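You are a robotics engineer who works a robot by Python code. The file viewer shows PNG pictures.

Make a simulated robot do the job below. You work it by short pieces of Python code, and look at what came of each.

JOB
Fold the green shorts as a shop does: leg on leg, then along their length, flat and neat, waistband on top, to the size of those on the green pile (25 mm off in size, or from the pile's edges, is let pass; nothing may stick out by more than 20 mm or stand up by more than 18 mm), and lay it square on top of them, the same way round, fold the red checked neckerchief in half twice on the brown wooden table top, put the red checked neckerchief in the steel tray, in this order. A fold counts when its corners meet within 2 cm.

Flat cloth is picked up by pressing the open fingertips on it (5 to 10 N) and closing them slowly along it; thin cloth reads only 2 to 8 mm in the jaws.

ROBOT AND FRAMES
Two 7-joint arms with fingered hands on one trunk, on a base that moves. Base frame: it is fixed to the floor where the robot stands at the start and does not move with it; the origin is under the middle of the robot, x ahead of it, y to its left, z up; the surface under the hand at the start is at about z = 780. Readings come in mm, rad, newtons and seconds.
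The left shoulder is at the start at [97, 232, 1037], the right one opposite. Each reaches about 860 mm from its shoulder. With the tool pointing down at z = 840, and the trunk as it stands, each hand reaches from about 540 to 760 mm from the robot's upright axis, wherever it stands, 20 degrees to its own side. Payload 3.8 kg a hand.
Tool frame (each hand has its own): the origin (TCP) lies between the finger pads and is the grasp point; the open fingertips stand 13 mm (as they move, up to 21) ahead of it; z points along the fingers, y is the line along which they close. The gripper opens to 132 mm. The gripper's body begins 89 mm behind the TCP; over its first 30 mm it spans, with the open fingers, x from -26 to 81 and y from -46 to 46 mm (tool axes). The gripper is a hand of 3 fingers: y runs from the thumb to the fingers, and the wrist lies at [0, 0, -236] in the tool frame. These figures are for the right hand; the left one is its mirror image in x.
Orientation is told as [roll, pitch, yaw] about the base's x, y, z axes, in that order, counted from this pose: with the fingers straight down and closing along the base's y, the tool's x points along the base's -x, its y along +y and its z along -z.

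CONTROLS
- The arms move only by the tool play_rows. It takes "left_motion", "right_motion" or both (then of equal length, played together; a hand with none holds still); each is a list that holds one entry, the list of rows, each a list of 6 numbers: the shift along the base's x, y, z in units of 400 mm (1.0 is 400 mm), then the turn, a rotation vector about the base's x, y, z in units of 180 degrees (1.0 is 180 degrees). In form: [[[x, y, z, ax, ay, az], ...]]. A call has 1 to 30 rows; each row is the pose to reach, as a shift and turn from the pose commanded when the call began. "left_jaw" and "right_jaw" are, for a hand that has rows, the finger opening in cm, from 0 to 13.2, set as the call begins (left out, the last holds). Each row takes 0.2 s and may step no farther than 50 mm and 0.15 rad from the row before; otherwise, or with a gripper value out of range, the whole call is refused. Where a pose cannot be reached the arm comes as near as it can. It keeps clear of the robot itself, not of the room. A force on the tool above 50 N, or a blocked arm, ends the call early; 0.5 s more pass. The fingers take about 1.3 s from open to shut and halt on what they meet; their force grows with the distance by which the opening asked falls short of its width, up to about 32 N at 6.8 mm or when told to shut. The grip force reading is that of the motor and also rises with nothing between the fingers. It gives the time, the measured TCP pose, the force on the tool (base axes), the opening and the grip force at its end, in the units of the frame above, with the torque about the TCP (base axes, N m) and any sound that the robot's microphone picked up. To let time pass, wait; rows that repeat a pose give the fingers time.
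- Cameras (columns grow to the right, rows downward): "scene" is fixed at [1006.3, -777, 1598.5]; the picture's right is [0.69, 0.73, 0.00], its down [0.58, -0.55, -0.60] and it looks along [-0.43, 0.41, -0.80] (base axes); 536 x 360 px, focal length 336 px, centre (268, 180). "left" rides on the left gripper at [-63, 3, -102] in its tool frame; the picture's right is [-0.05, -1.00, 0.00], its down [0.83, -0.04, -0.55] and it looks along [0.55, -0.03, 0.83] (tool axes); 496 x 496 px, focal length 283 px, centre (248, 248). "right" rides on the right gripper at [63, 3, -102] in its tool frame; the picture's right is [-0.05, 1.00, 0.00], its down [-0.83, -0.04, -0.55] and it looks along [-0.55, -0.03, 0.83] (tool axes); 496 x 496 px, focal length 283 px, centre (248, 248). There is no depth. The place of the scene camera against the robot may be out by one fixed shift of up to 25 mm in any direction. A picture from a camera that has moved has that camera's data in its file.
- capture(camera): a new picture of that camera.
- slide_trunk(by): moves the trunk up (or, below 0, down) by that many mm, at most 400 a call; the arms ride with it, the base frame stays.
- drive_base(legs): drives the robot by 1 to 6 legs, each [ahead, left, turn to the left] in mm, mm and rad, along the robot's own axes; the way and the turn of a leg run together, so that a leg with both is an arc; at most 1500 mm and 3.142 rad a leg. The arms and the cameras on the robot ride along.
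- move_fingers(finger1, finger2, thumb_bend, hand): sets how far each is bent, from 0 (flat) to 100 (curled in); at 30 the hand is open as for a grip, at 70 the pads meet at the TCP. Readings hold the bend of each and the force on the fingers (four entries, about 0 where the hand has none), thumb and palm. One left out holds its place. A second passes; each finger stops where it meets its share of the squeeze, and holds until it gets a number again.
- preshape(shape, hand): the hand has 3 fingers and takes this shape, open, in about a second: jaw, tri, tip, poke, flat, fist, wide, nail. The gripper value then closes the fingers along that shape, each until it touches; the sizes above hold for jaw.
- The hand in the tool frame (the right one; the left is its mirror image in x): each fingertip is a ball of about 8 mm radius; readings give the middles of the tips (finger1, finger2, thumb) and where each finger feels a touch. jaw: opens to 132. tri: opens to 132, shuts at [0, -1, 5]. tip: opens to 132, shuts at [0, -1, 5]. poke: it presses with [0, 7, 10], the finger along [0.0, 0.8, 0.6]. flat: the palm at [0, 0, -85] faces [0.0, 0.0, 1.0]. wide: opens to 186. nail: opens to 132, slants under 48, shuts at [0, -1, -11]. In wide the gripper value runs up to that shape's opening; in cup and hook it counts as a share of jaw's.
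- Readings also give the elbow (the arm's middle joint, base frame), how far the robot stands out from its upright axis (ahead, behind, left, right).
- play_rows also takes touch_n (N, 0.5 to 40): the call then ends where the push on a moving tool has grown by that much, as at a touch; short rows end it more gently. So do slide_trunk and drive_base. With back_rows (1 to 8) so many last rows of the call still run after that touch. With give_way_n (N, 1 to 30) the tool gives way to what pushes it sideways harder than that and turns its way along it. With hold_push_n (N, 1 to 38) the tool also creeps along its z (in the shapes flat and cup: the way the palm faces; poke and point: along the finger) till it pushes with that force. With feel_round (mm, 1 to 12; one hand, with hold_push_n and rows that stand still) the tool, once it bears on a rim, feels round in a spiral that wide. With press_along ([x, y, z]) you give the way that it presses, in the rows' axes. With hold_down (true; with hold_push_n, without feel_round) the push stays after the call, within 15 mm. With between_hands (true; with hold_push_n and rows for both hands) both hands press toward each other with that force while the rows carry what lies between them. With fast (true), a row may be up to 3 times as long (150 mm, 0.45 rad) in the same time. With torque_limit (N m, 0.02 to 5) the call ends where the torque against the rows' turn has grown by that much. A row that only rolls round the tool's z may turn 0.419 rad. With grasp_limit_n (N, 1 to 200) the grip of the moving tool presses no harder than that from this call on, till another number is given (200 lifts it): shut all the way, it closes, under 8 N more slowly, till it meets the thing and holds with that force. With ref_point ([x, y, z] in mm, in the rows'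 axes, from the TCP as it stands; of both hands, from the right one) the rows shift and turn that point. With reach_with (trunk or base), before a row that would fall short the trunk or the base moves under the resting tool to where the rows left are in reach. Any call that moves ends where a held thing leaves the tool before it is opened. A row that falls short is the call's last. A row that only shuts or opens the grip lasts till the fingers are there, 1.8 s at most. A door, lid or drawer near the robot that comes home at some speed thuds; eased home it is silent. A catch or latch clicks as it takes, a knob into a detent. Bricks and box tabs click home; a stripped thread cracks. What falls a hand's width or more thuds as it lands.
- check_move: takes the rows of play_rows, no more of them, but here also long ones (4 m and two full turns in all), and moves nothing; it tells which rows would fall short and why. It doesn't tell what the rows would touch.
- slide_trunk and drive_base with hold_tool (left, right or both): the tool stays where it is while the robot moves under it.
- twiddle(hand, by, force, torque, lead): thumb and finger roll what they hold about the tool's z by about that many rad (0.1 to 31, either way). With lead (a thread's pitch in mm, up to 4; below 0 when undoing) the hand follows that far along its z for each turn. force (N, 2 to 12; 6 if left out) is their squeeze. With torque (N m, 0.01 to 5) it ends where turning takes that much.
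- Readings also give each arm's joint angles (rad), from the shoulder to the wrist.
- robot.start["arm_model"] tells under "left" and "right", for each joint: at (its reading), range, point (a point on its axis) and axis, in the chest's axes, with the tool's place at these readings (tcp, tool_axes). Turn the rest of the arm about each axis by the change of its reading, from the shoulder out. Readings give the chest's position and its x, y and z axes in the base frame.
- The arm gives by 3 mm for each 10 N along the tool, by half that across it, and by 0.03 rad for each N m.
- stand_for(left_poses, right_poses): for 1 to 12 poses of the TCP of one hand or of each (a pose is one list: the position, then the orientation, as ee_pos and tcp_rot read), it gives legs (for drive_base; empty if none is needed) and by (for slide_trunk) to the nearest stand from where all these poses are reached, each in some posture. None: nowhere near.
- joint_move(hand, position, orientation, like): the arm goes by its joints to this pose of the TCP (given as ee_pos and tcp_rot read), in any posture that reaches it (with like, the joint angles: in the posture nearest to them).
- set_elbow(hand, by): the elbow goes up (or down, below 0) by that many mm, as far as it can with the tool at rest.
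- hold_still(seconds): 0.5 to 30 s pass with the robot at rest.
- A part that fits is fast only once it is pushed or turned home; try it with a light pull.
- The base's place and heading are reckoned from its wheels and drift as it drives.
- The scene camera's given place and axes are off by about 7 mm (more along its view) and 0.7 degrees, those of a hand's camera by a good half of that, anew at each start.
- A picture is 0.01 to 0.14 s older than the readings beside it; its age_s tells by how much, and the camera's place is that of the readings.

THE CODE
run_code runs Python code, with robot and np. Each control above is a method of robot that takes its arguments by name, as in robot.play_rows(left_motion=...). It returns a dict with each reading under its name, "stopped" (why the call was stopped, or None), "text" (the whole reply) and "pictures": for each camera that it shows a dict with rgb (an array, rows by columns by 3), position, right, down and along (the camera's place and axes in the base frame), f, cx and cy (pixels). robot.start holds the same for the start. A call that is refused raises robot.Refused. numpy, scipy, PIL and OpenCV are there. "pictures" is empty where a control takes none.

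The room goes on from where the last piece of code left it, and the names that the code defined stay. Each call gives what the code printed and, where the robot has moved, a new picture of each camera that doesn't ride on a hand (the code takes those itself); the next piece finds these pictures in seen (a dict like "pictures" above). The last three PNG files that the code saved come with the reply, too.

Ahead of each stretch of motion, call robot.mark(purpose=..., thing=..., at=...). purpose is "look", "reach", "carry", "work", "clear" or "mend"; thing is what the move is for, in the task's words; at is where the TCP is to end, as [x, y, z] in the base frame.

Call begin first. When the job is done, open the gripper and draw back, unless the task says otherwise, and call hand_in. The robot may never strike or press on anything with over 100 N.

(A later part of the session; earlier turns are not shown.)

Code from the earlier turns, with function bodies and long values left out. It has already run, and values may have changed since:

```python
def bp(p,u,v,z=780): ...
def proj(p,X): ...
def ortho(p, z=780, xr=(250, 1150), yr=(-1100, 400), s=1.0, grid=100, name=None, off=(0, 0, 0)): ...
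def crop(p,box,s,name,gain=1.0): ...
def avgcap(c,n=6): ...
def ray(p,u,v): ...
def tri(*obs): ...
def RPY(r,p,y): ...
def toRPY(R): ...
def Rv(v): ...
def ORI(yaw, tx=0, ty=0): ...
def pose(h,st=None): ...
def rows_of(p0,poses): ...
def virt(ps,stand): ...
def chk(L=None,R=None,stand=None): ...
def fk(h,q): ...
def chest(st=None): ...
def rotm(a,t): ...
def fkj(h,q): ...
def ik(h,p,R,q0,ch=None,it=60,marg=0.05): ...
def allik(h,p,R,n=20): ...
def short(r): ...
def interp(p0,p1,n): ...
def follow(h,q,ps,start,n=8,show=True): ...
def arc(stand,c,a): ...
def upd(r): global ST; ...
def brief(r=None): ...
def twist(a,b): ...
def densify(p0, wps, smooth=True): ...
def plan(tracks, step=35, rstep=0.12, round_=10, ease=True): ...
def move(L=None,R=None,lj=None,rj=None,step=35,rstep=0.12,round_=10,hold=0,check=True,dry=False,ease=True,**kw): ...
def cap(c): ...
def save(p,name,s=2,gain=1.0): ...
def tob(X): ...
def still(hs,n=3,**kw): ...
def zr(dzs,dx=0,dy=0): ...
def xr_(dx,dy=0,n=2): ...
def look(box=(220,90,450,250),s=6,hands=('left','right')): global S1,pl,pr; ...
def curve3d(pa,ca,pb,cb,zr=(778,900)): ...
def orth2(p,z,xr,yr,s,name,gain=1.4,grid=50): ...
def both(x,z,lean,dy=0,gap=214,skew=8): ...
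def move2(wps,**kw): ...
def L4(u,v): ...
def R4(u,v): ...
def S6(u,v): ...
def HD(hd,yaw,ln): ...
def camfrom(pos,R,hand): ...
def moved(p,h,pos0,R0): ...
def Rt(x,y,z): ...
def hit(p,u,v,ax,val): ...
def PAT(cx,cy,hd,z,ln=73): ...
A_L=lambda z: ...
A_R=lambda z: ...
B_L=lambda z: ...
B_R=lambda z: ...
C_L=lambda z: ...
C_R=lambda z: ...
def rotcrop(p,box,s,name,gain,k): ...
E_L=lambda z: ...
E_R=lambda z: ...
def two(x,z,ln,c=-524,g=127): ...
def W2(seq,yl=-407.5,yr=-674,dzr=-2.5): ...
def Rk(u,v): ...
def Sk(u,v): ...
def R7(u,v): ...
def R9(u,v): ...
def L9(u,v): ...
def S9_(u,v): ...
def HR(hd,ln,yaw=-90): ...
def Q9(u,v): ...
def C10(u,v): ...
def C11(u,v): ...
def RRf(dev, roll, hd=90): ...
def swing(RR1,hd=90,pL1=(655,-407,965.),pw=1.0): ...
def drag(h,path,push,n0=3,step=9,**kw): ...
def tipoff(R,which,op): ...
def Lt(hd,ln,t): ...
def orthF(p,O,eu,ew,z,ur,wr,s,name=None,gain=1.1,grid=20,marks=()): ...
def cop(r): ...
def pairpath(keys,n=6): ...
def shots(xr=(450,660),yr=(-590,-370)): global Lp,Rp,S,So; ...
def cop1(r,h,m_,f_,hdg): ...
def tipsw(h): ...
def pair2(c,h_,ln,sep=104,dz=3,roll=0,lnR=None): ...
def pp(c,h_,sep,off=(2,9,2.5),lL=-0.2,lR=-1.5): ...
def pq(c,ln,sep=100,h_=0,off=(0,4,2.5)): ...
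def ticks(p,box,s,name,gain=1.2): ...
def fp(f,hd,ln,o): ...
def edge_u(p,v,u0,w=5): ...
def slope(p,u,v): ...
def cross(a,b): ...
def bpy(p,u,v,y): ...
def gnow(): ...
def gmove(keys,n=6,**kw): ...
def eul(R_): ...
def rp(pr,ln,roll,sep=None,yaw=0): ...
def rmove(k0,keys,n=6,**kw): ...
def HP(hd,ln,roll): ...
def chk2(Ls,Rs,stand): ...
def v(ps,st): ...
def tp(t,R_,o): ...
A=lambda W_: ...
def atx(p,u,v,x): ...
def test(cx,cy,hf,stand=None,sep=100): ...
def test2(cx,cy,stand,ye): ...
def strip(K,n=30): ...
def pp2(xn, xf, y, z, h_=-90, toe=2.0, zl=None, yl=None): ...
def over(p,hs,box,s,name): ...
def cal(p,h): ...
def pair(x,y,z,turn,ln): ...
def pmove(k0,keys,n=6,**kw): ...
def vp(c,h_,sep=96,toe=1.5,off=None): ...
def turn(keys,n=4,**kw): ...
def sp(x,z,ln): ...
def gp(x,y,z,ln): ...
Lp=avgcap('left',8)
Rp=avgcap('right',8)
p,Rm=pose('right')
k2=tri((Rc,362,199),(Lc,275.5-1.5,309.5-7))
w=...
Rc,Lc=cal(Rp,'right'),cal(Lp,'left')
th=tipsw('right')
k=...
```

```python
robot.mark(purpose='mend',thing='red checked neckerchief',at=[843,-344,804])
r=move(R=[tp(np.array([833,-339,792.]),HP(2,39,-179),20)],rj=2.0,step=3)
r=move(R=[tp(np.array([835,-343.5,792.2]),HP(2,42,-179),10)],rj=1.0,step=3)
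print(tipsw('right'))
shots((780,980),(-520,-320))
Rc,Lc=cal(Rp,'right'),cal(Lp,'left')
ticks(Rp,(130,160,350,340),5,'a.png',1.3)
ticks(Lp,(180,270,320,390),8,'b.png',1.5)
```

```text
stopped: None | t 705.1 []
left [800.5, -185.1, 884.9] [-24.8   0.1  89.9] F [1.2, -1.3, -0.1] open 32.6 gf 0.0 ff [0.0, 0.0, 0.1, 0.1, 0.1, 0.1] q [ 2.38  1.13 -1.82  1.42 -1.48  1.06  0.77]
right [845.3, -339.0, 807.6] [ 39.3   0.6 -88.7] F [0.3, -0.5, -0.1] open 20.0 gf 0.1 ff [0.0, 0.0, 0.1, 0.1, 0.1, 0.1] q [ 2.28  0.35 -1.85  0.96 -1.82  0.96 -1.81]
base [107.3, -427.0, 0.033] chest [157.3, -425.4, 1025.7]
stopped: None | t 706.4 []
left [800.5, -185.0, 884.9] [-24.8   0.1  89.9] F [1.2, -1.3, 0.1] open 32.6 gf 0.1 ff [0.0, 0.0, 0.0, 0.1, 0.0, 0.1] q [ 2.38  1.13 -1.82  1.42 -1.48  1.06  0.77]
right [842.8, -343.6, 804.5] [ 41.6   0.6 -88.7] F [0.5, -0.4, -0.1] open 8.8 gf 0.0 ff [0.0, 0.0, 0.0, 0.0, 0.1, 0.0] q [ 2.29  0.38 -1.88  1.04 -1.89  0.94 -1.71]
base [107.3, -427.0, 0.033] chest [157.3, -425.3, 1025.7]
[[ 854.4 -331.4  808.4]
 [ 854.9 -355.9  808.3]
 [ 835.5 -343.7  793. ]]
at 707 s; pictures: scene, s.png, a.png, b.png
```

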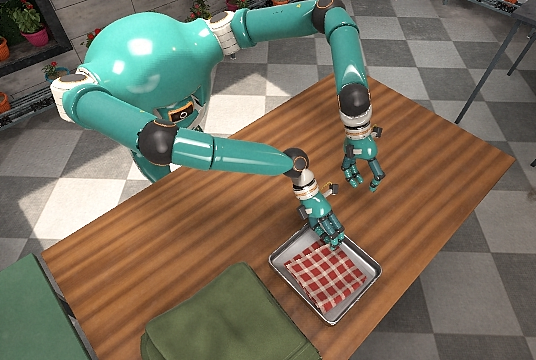

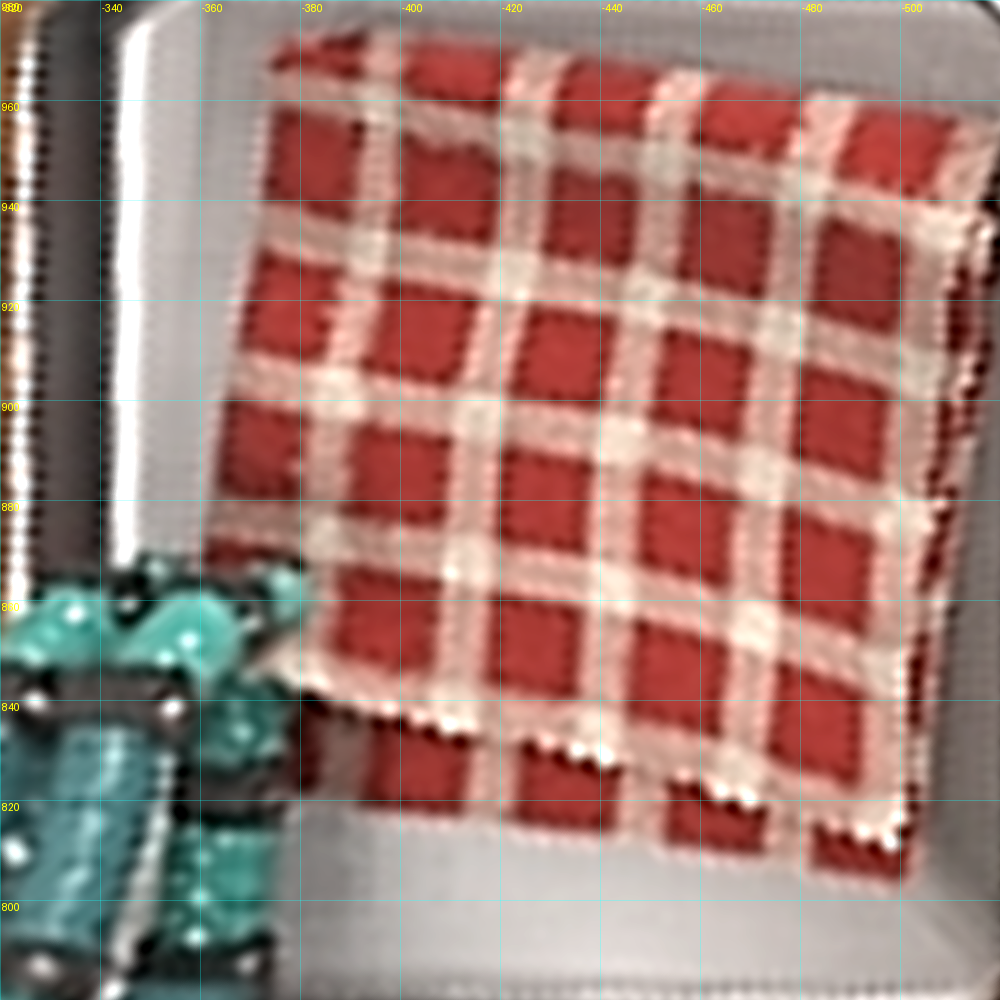

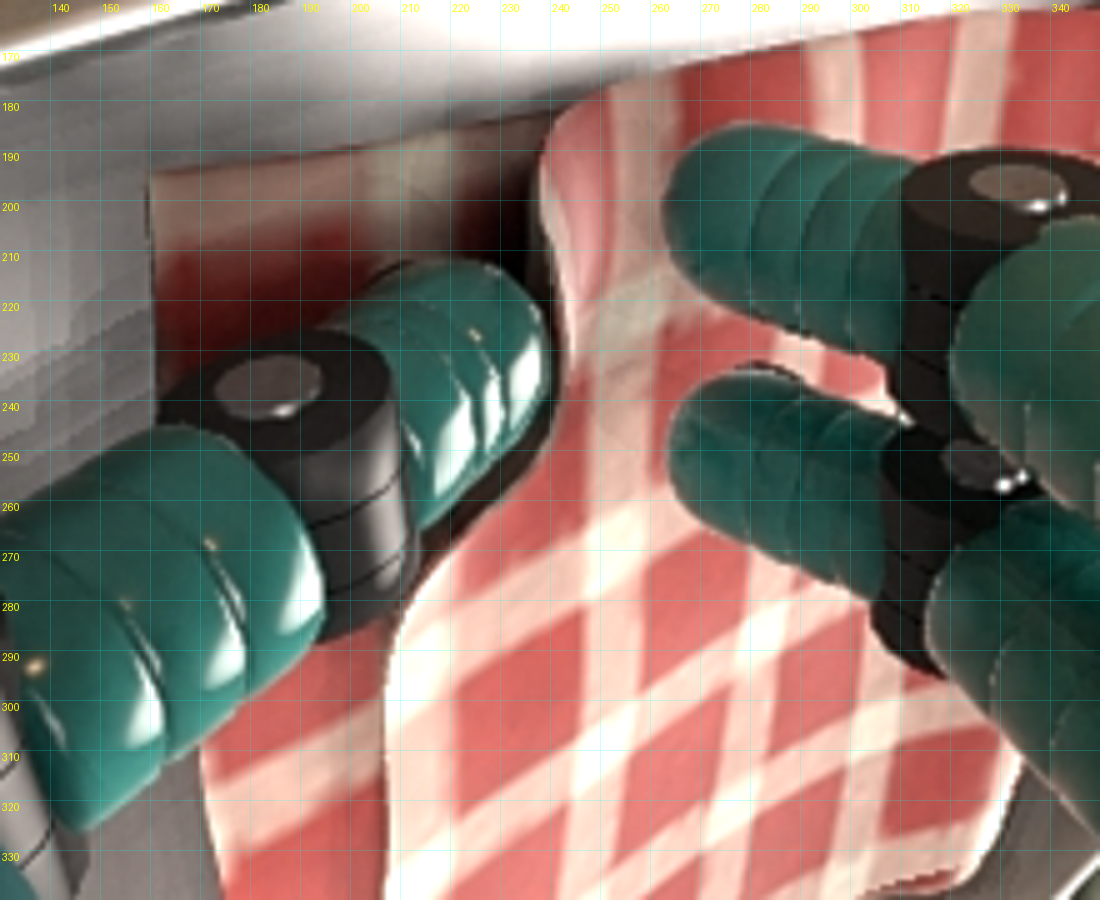

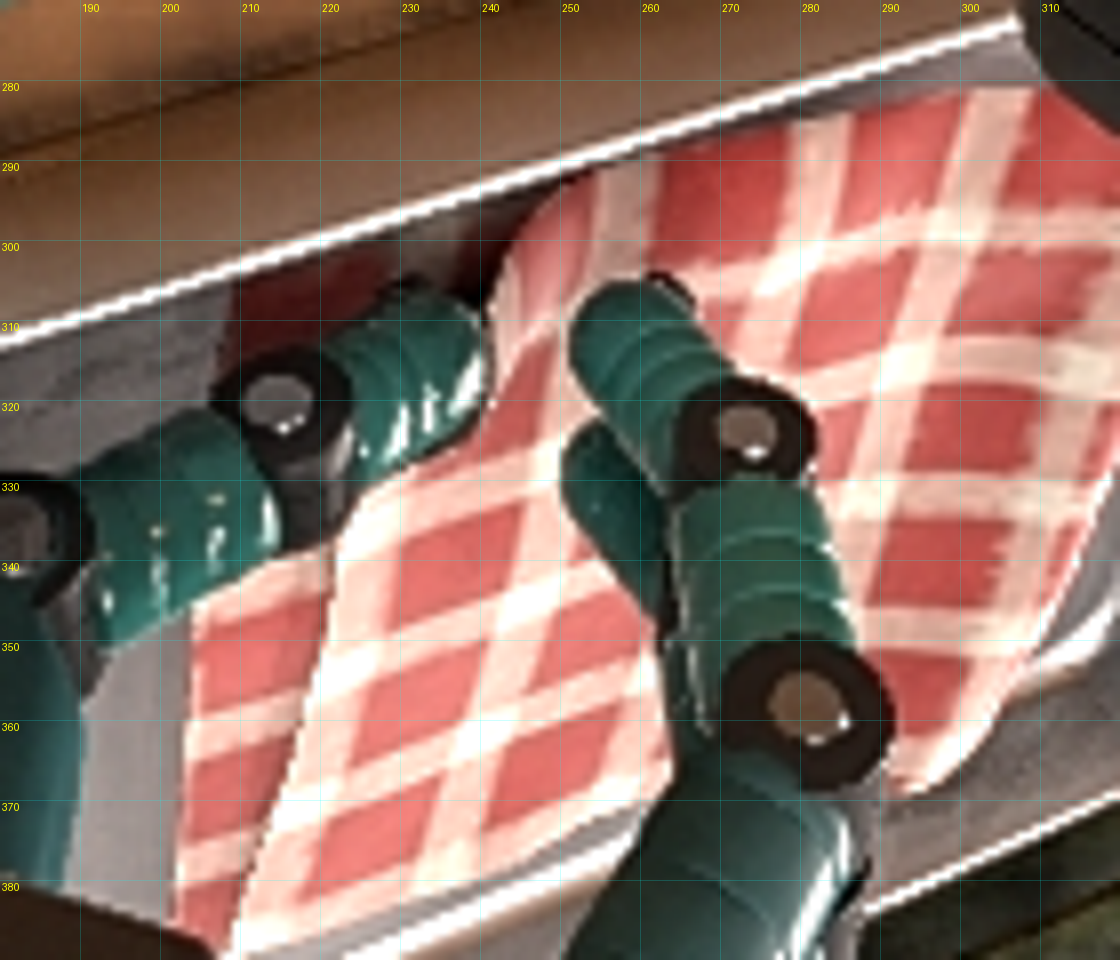

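```python
p,Rm=pose('right')
r=move(R=[(np.array([841.5,-343.6,802.0]),HP(2,42,-179))],rj=0.0,step=1.0)
r=still(['right'],2)
print(tipsw('right'))
shots((780,980),(-520,-320))
Rc,Lc=cal(Rp,'right'),cal(Lp,'left')
ticks(Rp,(130,160,350,340),5,'a.png',1.3)
ticks(Lp,(180,270,320,390),8,'b.png',1.5)
```

```text
stopped: None | t 707.9 []
left [800.5, -185.0, 884.9] [-24.8   0.1  89.9] F [1.4, -1.3, 0.2] open 32.6 gf 0.0 ff [0.0, 0.1, 0.1, 0.1, 0.0, 0.0] q [ 2.38  1.13 -1.82  1.42 -1.48  1.06  0.77]
right [841.6, -343.5, 801.4] [ 42.1   0.5 -89. ] F [0.5, -0.4, 0.1] open 0.0 gf 11.7 ff [0.1, 0.1, 0.0, 0.0, 0.0, 0.0] q [ 2.29  0.37 -1.89  1.05 -1.91  0.94 -1.68]
base [107.3, -427.0, 0.033] chest [157.3, -425.3, 1025.7]
stopped: None | t 708.4 []
left [800.5, -185.0, 884.9] [-24.8   0.1  89.9] F [1.3, -1.3, 0.0] open 32.6 gf 0.0 ff [0.1, 0.0, 0.0, 0.2, 0.0, 0.0] q [ 2.38  1.13 -1.82  1.42 -1.48  1.06  0.77]
right [841.5, -343.5, 801.4] [ 42.1   0.5 -89. ] F [0.4, -0.5, 0.0] open 0.0 gf 12.0 ff [0.0, 0.0, 0.0, 0.0, 0.0, 0.0] q [ 2.29  0.37 -1.89  1.05 -1.91  0.94 -1.68]
base [107.3, -427.0, 0.033] chest [157.3, -425.3, 1025.7]
[[ 848.1 -331.6  799. ]
 [ 848.7 -355.9  800.2]
 [ 841.1 -344.3  793.8]]
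at 708 s; pictures: scene, s.png, a.png, b.png
```

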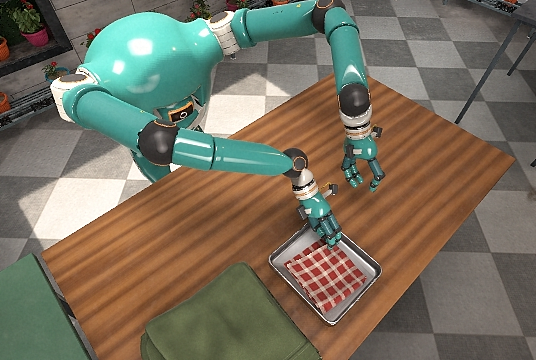

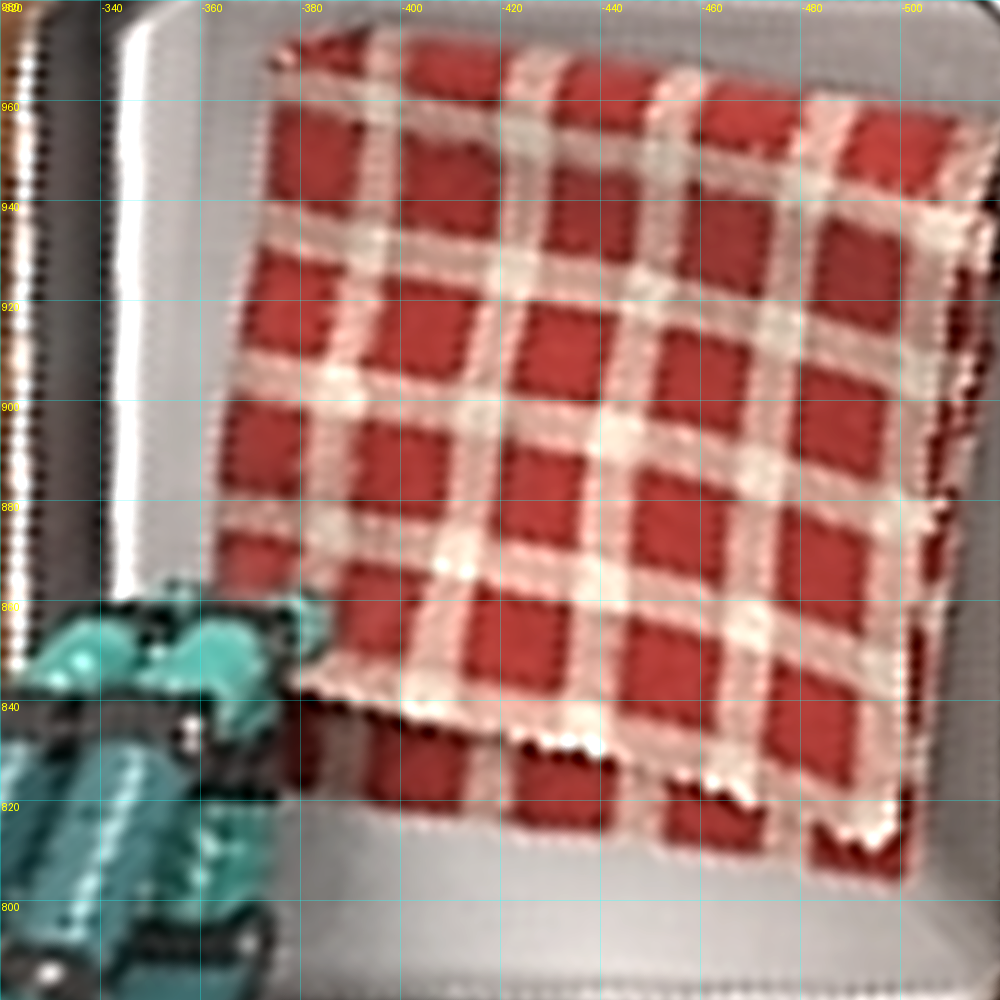

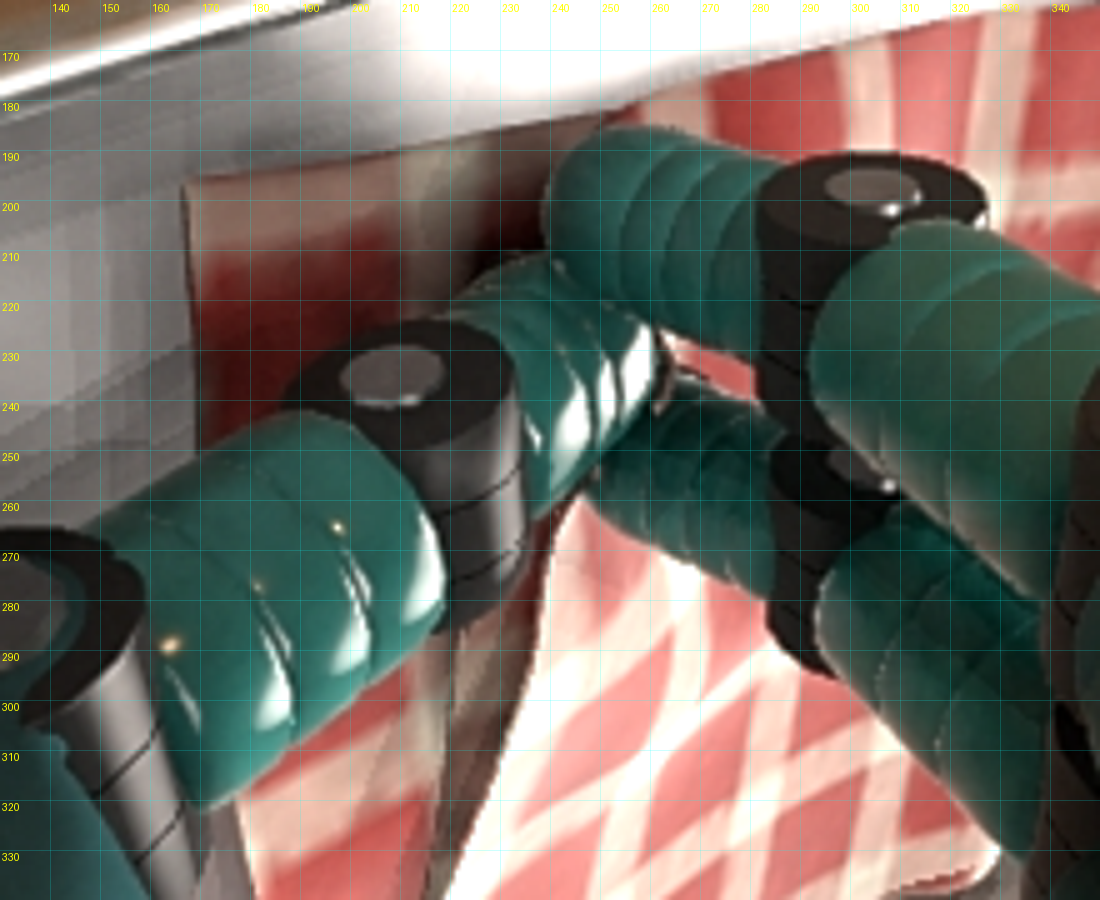

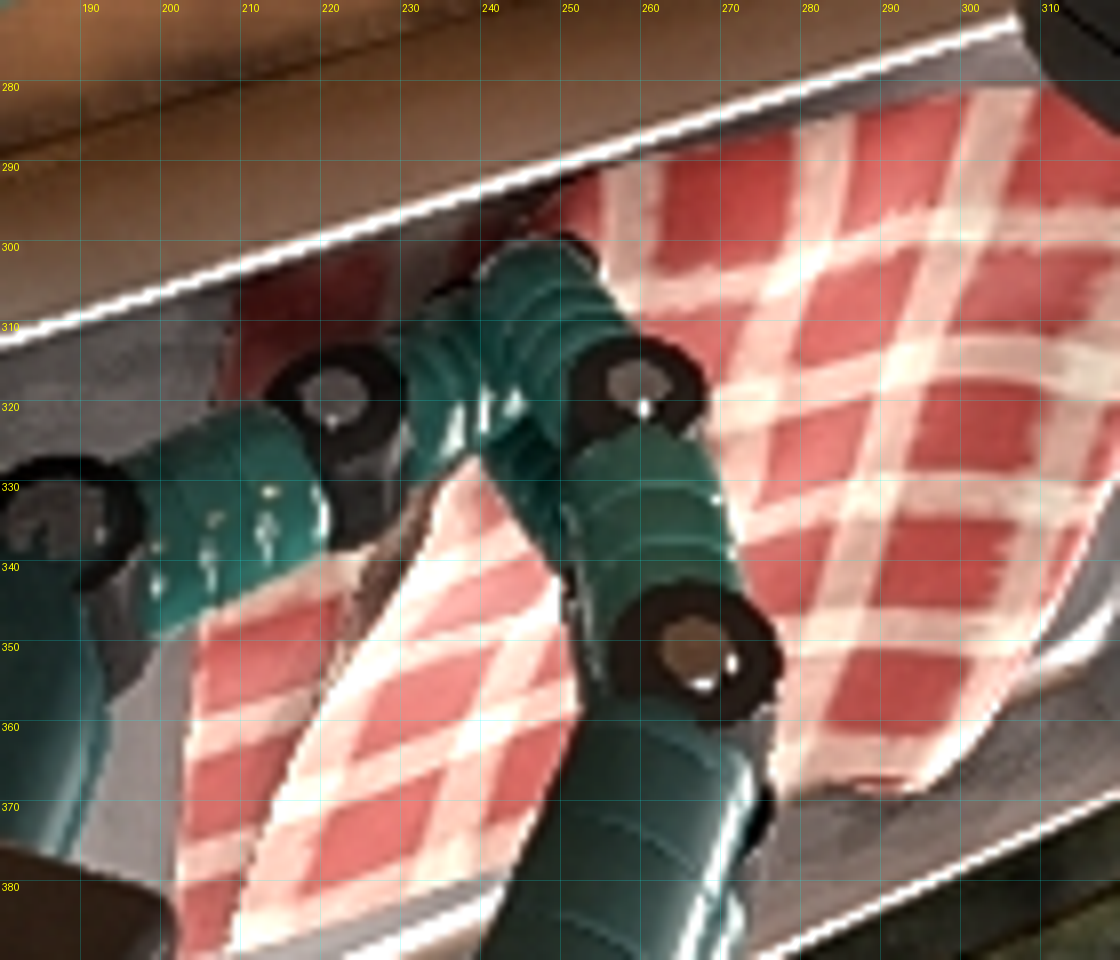

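```python
robot.mark(purpose='mend',thing='red checked neckerchief',at=[817,-338,822])
w=[(np.array([835,-342,814.]),HP(2,40,-179)),(np.array([826,-340,823.]),HP(2,38,-179)),(np.array([817,-338,822.]),HP(2,36,-179))]
r=move(R=w,step=4)
print(tipsw('right'))
shots((780,980),(-520,-320))
Rc,Lc=cal(Rp,'right'),cal(Lp,'left')
ticks(Rp,(130,130,390,400),4,'a.png',1.3)
ticks(Lp,(170,270,330,410),7,'b.png',1.5)
```

```text
stopped: None | t 711.0 []
left [800.5, -185.0, 884.9] [-24.8   0.1  89.9] F [1.5, -1.1, 0.1] open 32.6 gf 0.0 ff [0.0, 0.0, 0.0, 0.0, 0.0, 0.0] q [ 2.38  1.13 -1.82  1.42 -1.48  1.06  0.77]
right [816.9, -338.2, 822.4] [ 36.3   0.8 -88.6] F [0.4, -0.4, -0.3] open 0.0 gf 12.4 ff [0.0, 0.0, 0.0, 0.0, 0.0, 0.1] q [ 2.33  0.41 -1.83  1.09 -1.78  1.01 -1.78]
base [107.3, -427.0, 0.033] chest [157.3, -425.3, 1025.7]
[[ 822.  -326.2  818.9]
 [ 824.  -350.5  820.4]
 [ 816.6 -338.1  816.4]]
at 711 s; pictures: scene, s.png, a.png, b.png
```

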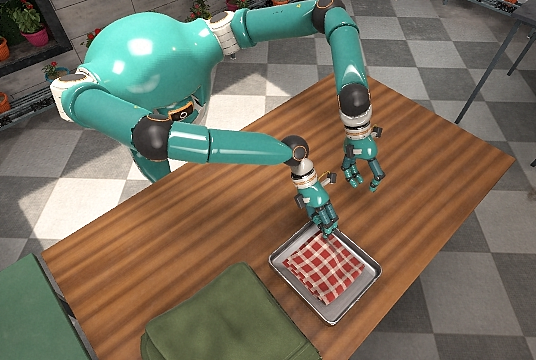

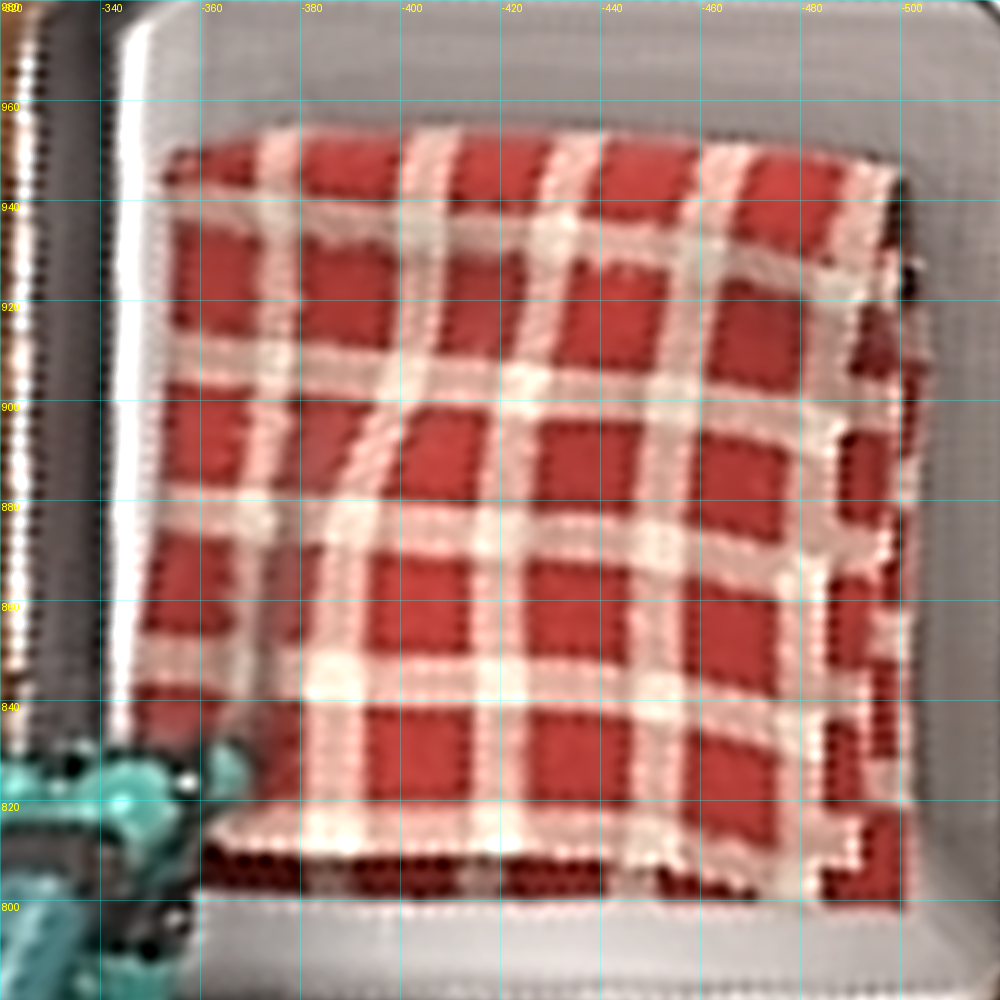

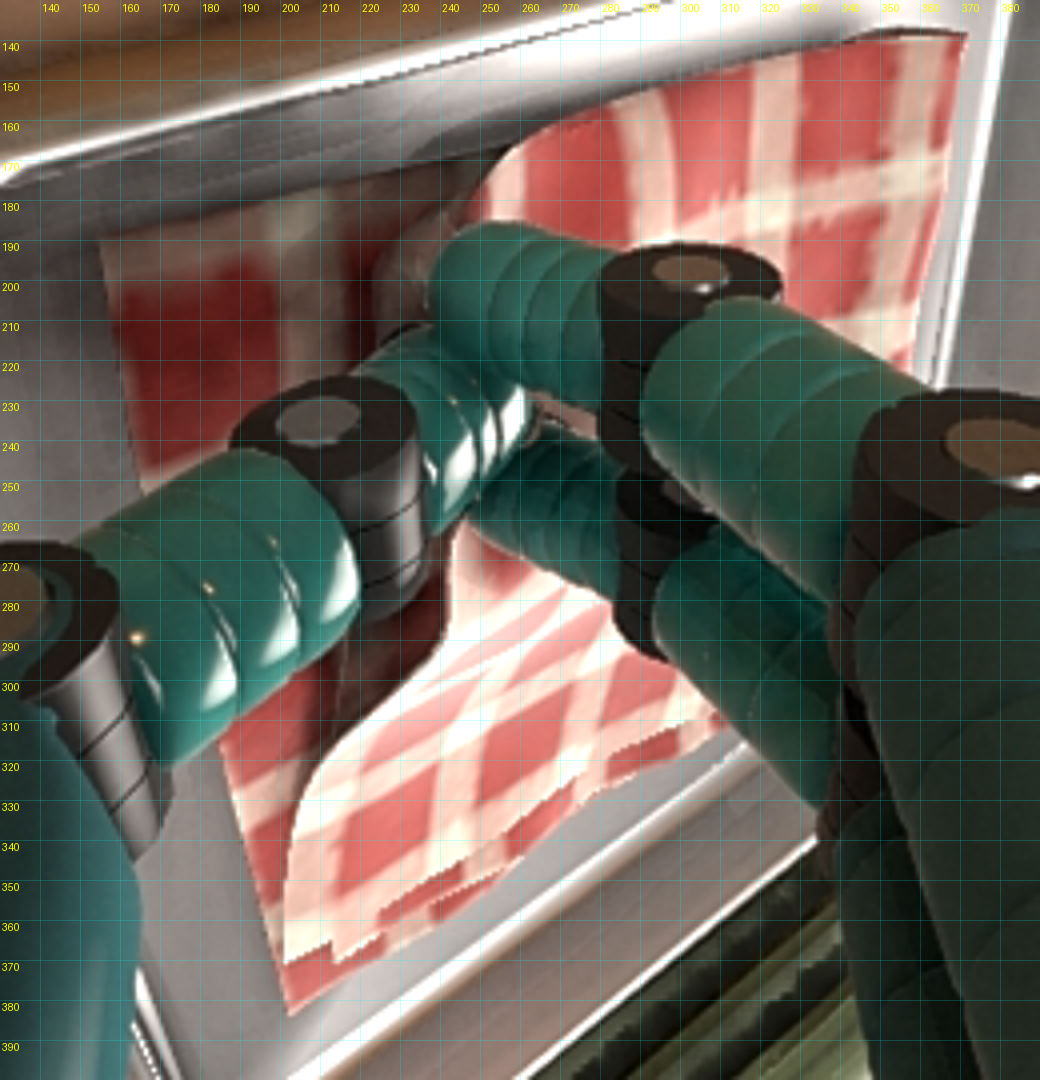

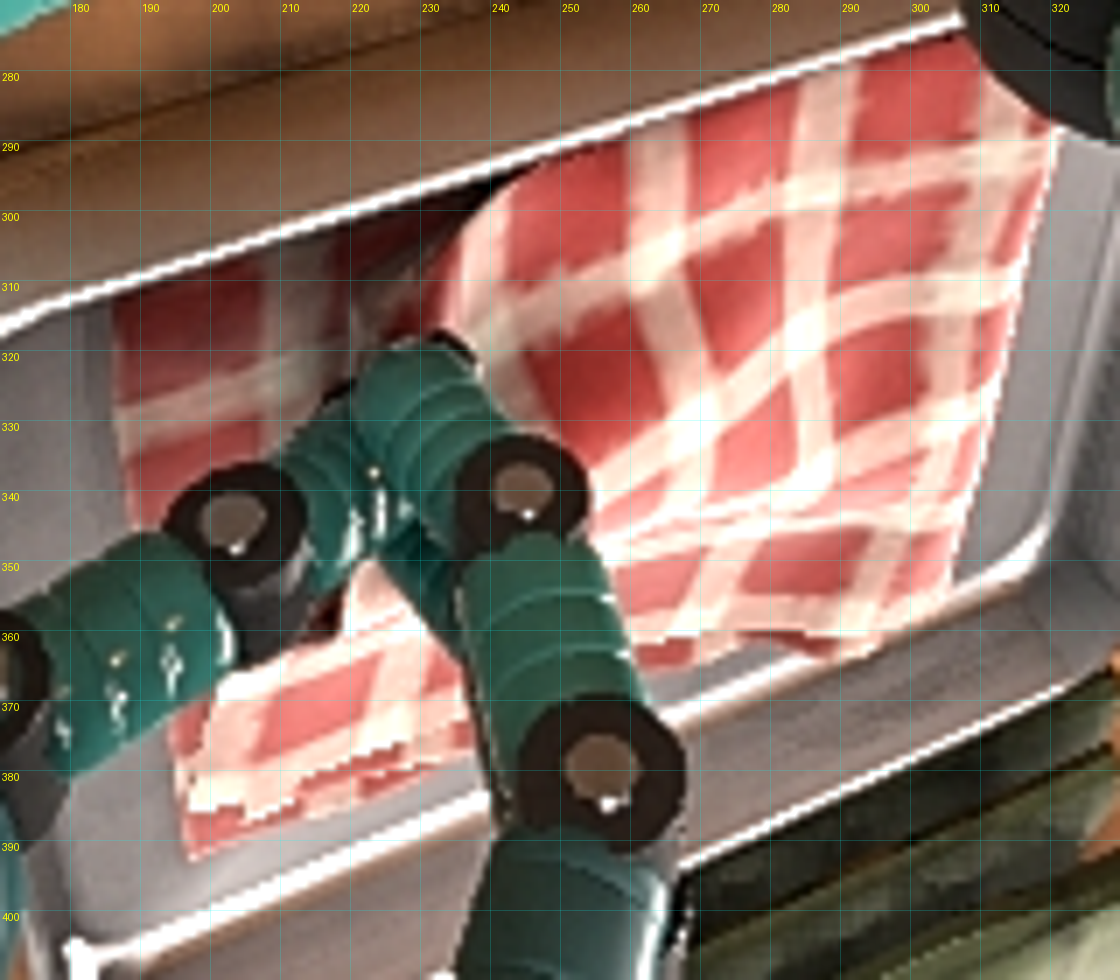

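```python
th=tipsw('right')
for t in th: print(t,proj(Lc,t)[0],proj(Rc,t)[0])
print('lowerD',bp(Rc,155,190,781))
print('far-left crease',bp(Rc,371.5,138.5,785))
off=(1.5,7)
for k,(a,b) in {'top corner':((200.5,371),(196.5,385.5)),'2nd':((213,370.5),(205,387)),'lowinner':((202,383.5),(197,392.5)),'edge x1':((258,166),(242,296)),'x2':((294,188),(264,305)),'edge x2':((289,154),(263,289))}.items():
    print(k,tri((Rc,*a),(Lc,b[0]-off[0],b[1]-off[1])),bp(Rc,*a,786))
ticks(Rp,(175,300,295,400),9,'a.png',1.1)
```

```text
[ 822.  -326.2  818.9] [227.90347848 320.2136973 ] [256.18492696 205.1490677 ]
[ 824.  -350.5  820.4] [229.86792537 338.3537965 ] [263.44530684 253.52865622]
[ 816.6 -338.1  816.4] [221.04147245 328.8234821 ] [243.79874729 231.95094191]
lowerD [ 793.04467841 -322.86956063  781.        ]
far-left crease [ 949.97649058 -323.68895785  785.        ]
top corner (array([ 796.4, -460.3,  780.9]), [1.5, 1.5]) [ 793.41506751 -451.72424634  786.        ]
2nd (array([ 806. , -468. ,  781.7]), [2.3, 2.3]) [ 802.2096496  -459.11136436  786.        ]
lowinner (array([ 795.7, -473.6,  781.8]), [2.0, 2.0]) [ 792.47410355 -465.34862017  786.        ]
edge x1 (array([ 845.7, -320.9,  790.9]), [1.1, 1.1]) [ 847.88941633 -322.15467878  786.        ]
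x2 (array([ 869.6, -338.3,  794.1]), [1.9, 1.9]) [ 874.89693787 -341.30489936  786.        ]
edge x2 (array([ 868.6, -319.4,  790.1]), [1.8, 1.8]) [ 870.0098036  -319.87451668  786.        ]
at 711 s; pictures: a.png
```

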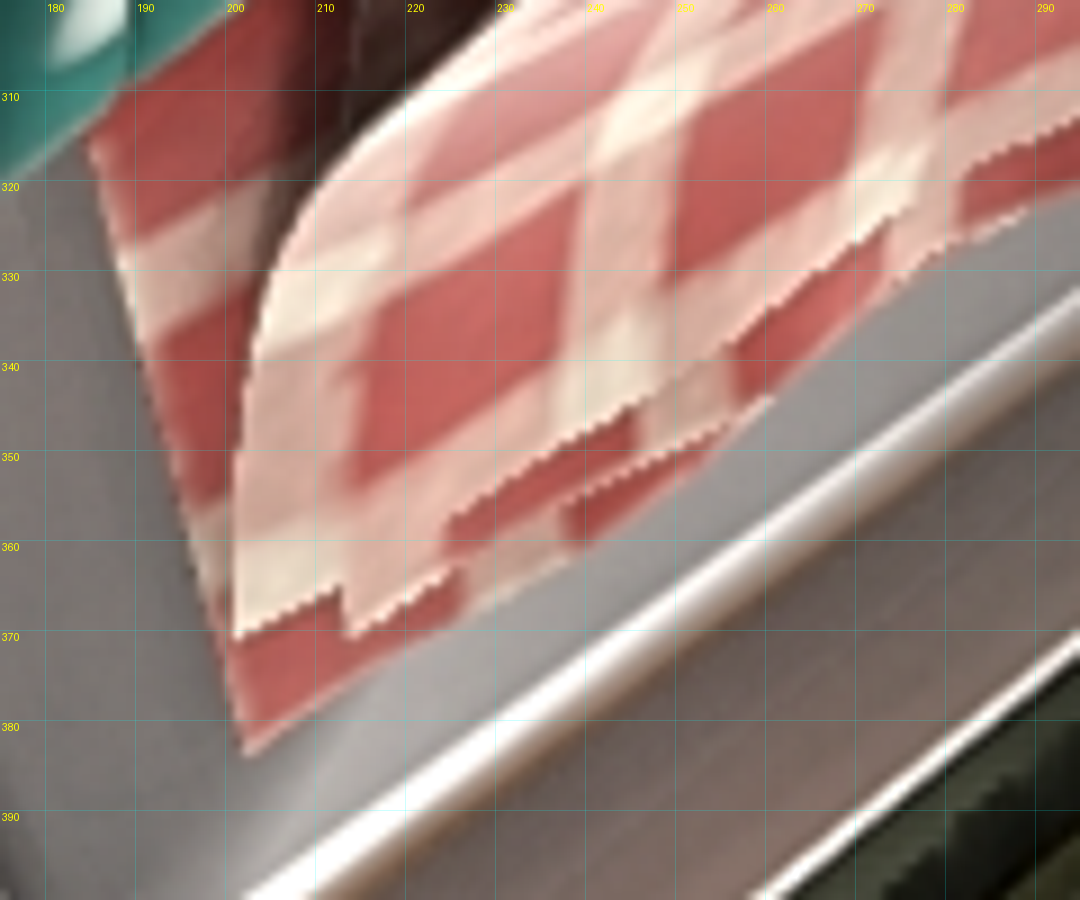

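```python
robot.mark(purpose='mend',thing='red checked neckerchief',at=[809,-345,805])
w=[(np.array([813,-342,813.]),HP(2,30,-179)),(np.array([809,-345,805.]),HP(2,24,-179))]
r=move(R=w,step=3)
print(tipsw('right'))
shots((760,980),(-520,-320))
Rc,Lc=cal(Rp,'right'),cal(Lp,'left')
ticks(Rp,(130,130,390,410),4,'a.png',1.3)
ticks(Lp,(160,270,330,410),7,'b.png',1.5)
```

```text
stopped: None | t 713.1 []
left [800.5, -185.1, 884.9] [-24.8   0.1  89.9] F [1.3, -1.2, 0.1] open 32.6 gf 0.1 ff [0.0, 0.0, 0.0, 0.0, 0.0, 0.0] q [ 2.38  1.13 -1.82  1.42 -1.48  1.06  0.77]
right [807.8, -345.1, 805.2] [ 24.    0.4 -88.8] F [0.3, 0.3, 0.7] open 0.0 gf 11.5 ff [0.1, 0.0, 0.0, 0.0, 0.0, 0.1] q [ 2.27  0.35 -1.73  0.87 -1.56  1.13 -2.07]
base [107.3, -427.0, 0.033] chest [157.3, -425.4, 1025.7]
[[ 812.1 -333.2  800.5]
 [ 814.3 -357.4  801.9]
 [ 806.  -345.2  799.9]]
at 713 s; pictures: scene, s.png, a.png, b.png
```

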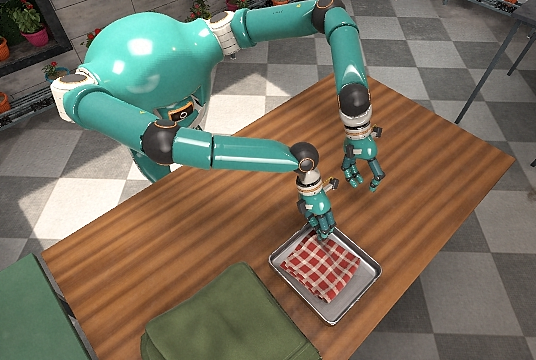

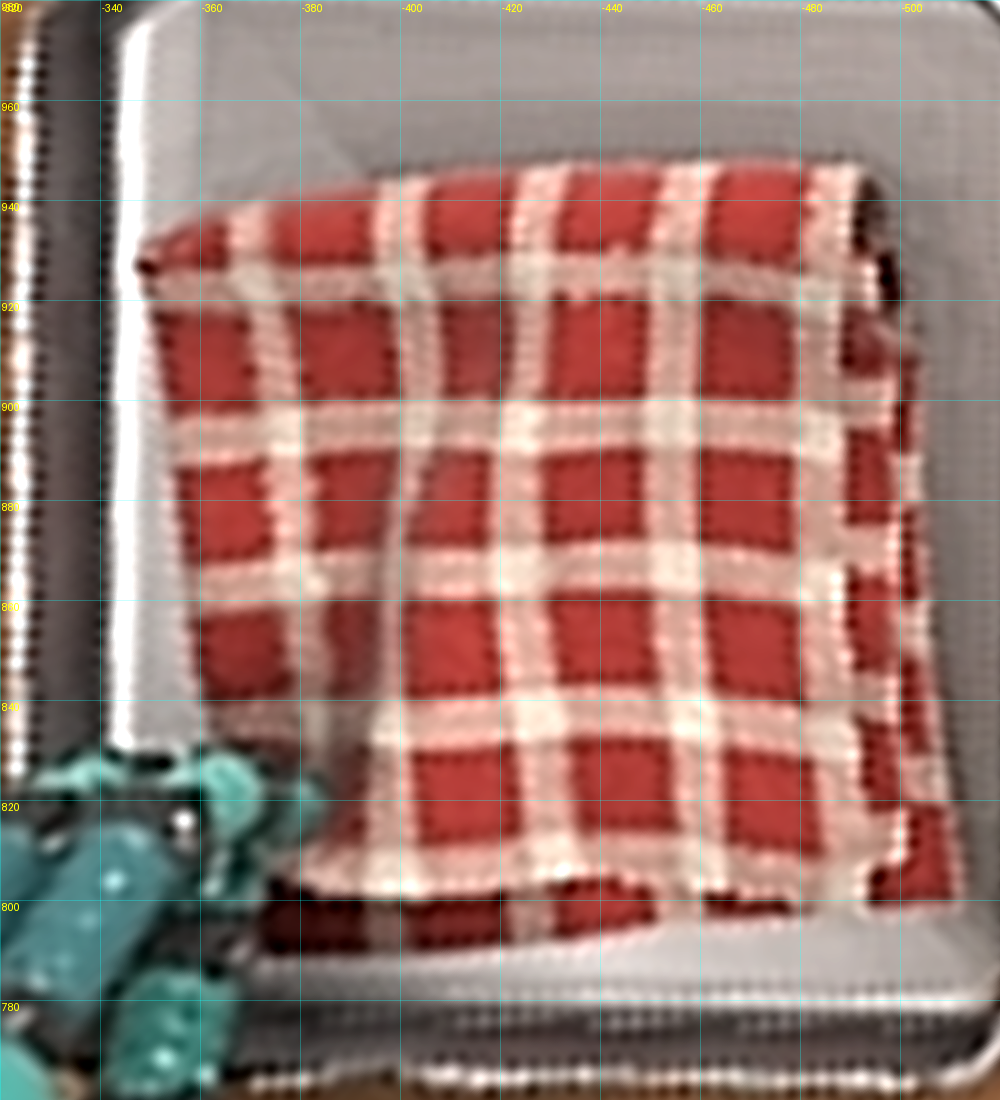

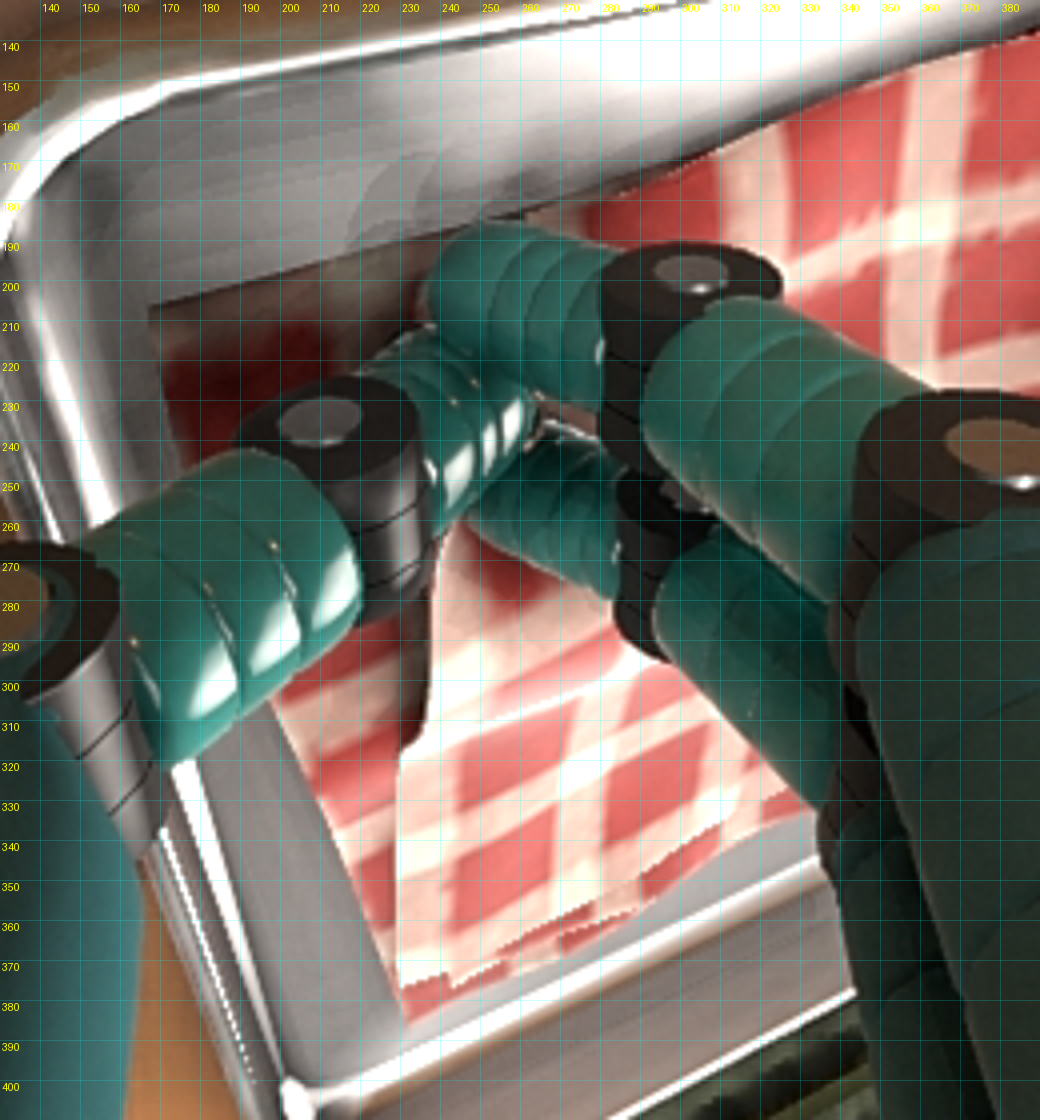

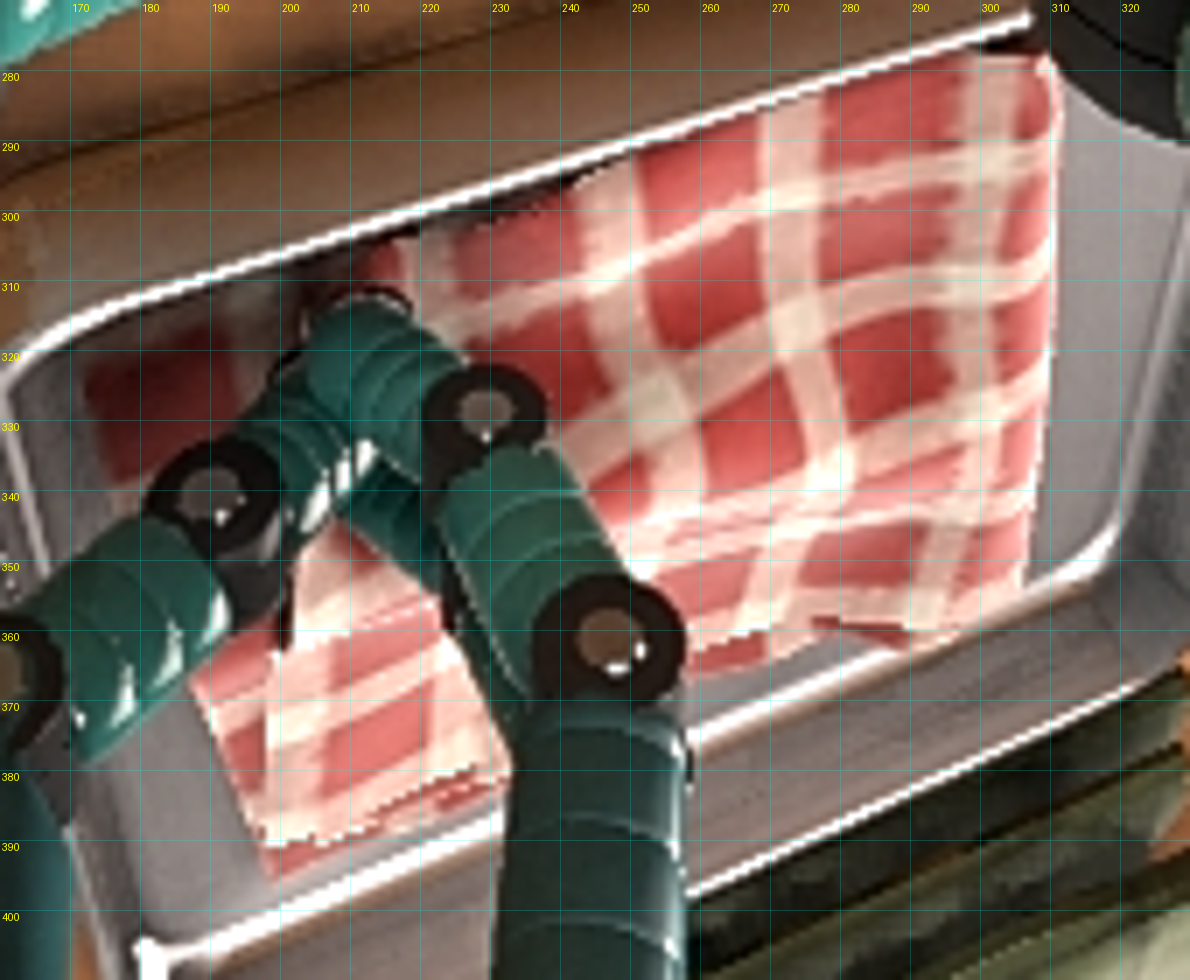

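```python
th=tipsw('right')
for t in th: print(t,proj(Lc,t)[0],proj(Rc,t)[0])
print('lowerD',bp(Rc,167.5,207,781))
off=(1.5,7)
for k,(a,b) in {'top corner':((229.5,377),(197.5,390.5)),'lowinner':((231.5,386.5),(198.5,395.5)),'edge x1':((268,182),(220.5,303)),'edge x2':((316,163),(245,294)),'x2':((317,200),(248,308)),'x3':((359,187),(272,298)),'kink':((229.5,319),(198.5,363.5))}.items():
    print(k,tri((Rc,*a),(Lc,b[0]-off[0],b[1]-off[1])),bp(Rc,*a,786))
print('floor near edge',bp(Rc,160,262,780),bp(Rc,178,320,780),bp(Rc,203,403,780))
ticks(Rp,(200,260,350,400),7,'a.png',1.0)
ticks(Rp,(140,130,420,260),4,'b.png',1.4)
```

```text
[ 812.1 -333.2  800.5] [210.48115237 313.93241247] [255.86957265 204.75860553]
[ 814.3 -357.4  801.9] [213.33030125 331.25654081] [263.08610749 253.02970754]
[ 806.  -345.2  799.9] [204.3249434  324.00636239] [243.39330589 232.40924709]
lowerD [ 778.59493228 -334.82332908  781.        ]
top corner (array([ 795.7, -463. ,  786.7]), [1.5, 1.5]) [ 794.28189135 -463.99324963  786.        ]
lowinner (array([ 796.1, -473. ,  787.7]), [1.7, 1.7]) [ 794.76858432 -475.78159199  786.        ]
edge x1 (array([ 827. , -331.8,  782.7]), [0.4, 0.4]) [ 824.96978217 -330.31118918  786.        ]
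edge x2 (array([ 852.4, -326. ,  785.2]), [0.6, 0.6]) [ 851.05321002 -325.43250357  786.        ]
x2 (array([ 856.1, -346.7,  785.2]), [1.6, 1.6]) [ 853.67051787 -345.37930297  786.        ]
x3 (array([ 887.9, -346.9,  781.2]), [1.5, 1.5]) [ 881.19830418 -343.38168457  786.        ]
kink (array([ 798.3, -403.2,  791.8]), [0.8, 0.8]) [ 799.0325846  -409.29130003  786.        ]
floor near edge [ 769.77390314 -362.18584334  780.        ] [ 771.10954581 -402.75900354  780.        ] [ 773.50669162 -490.87119249  780.        ]
at 713 s; pictures: a.png, b.png
```

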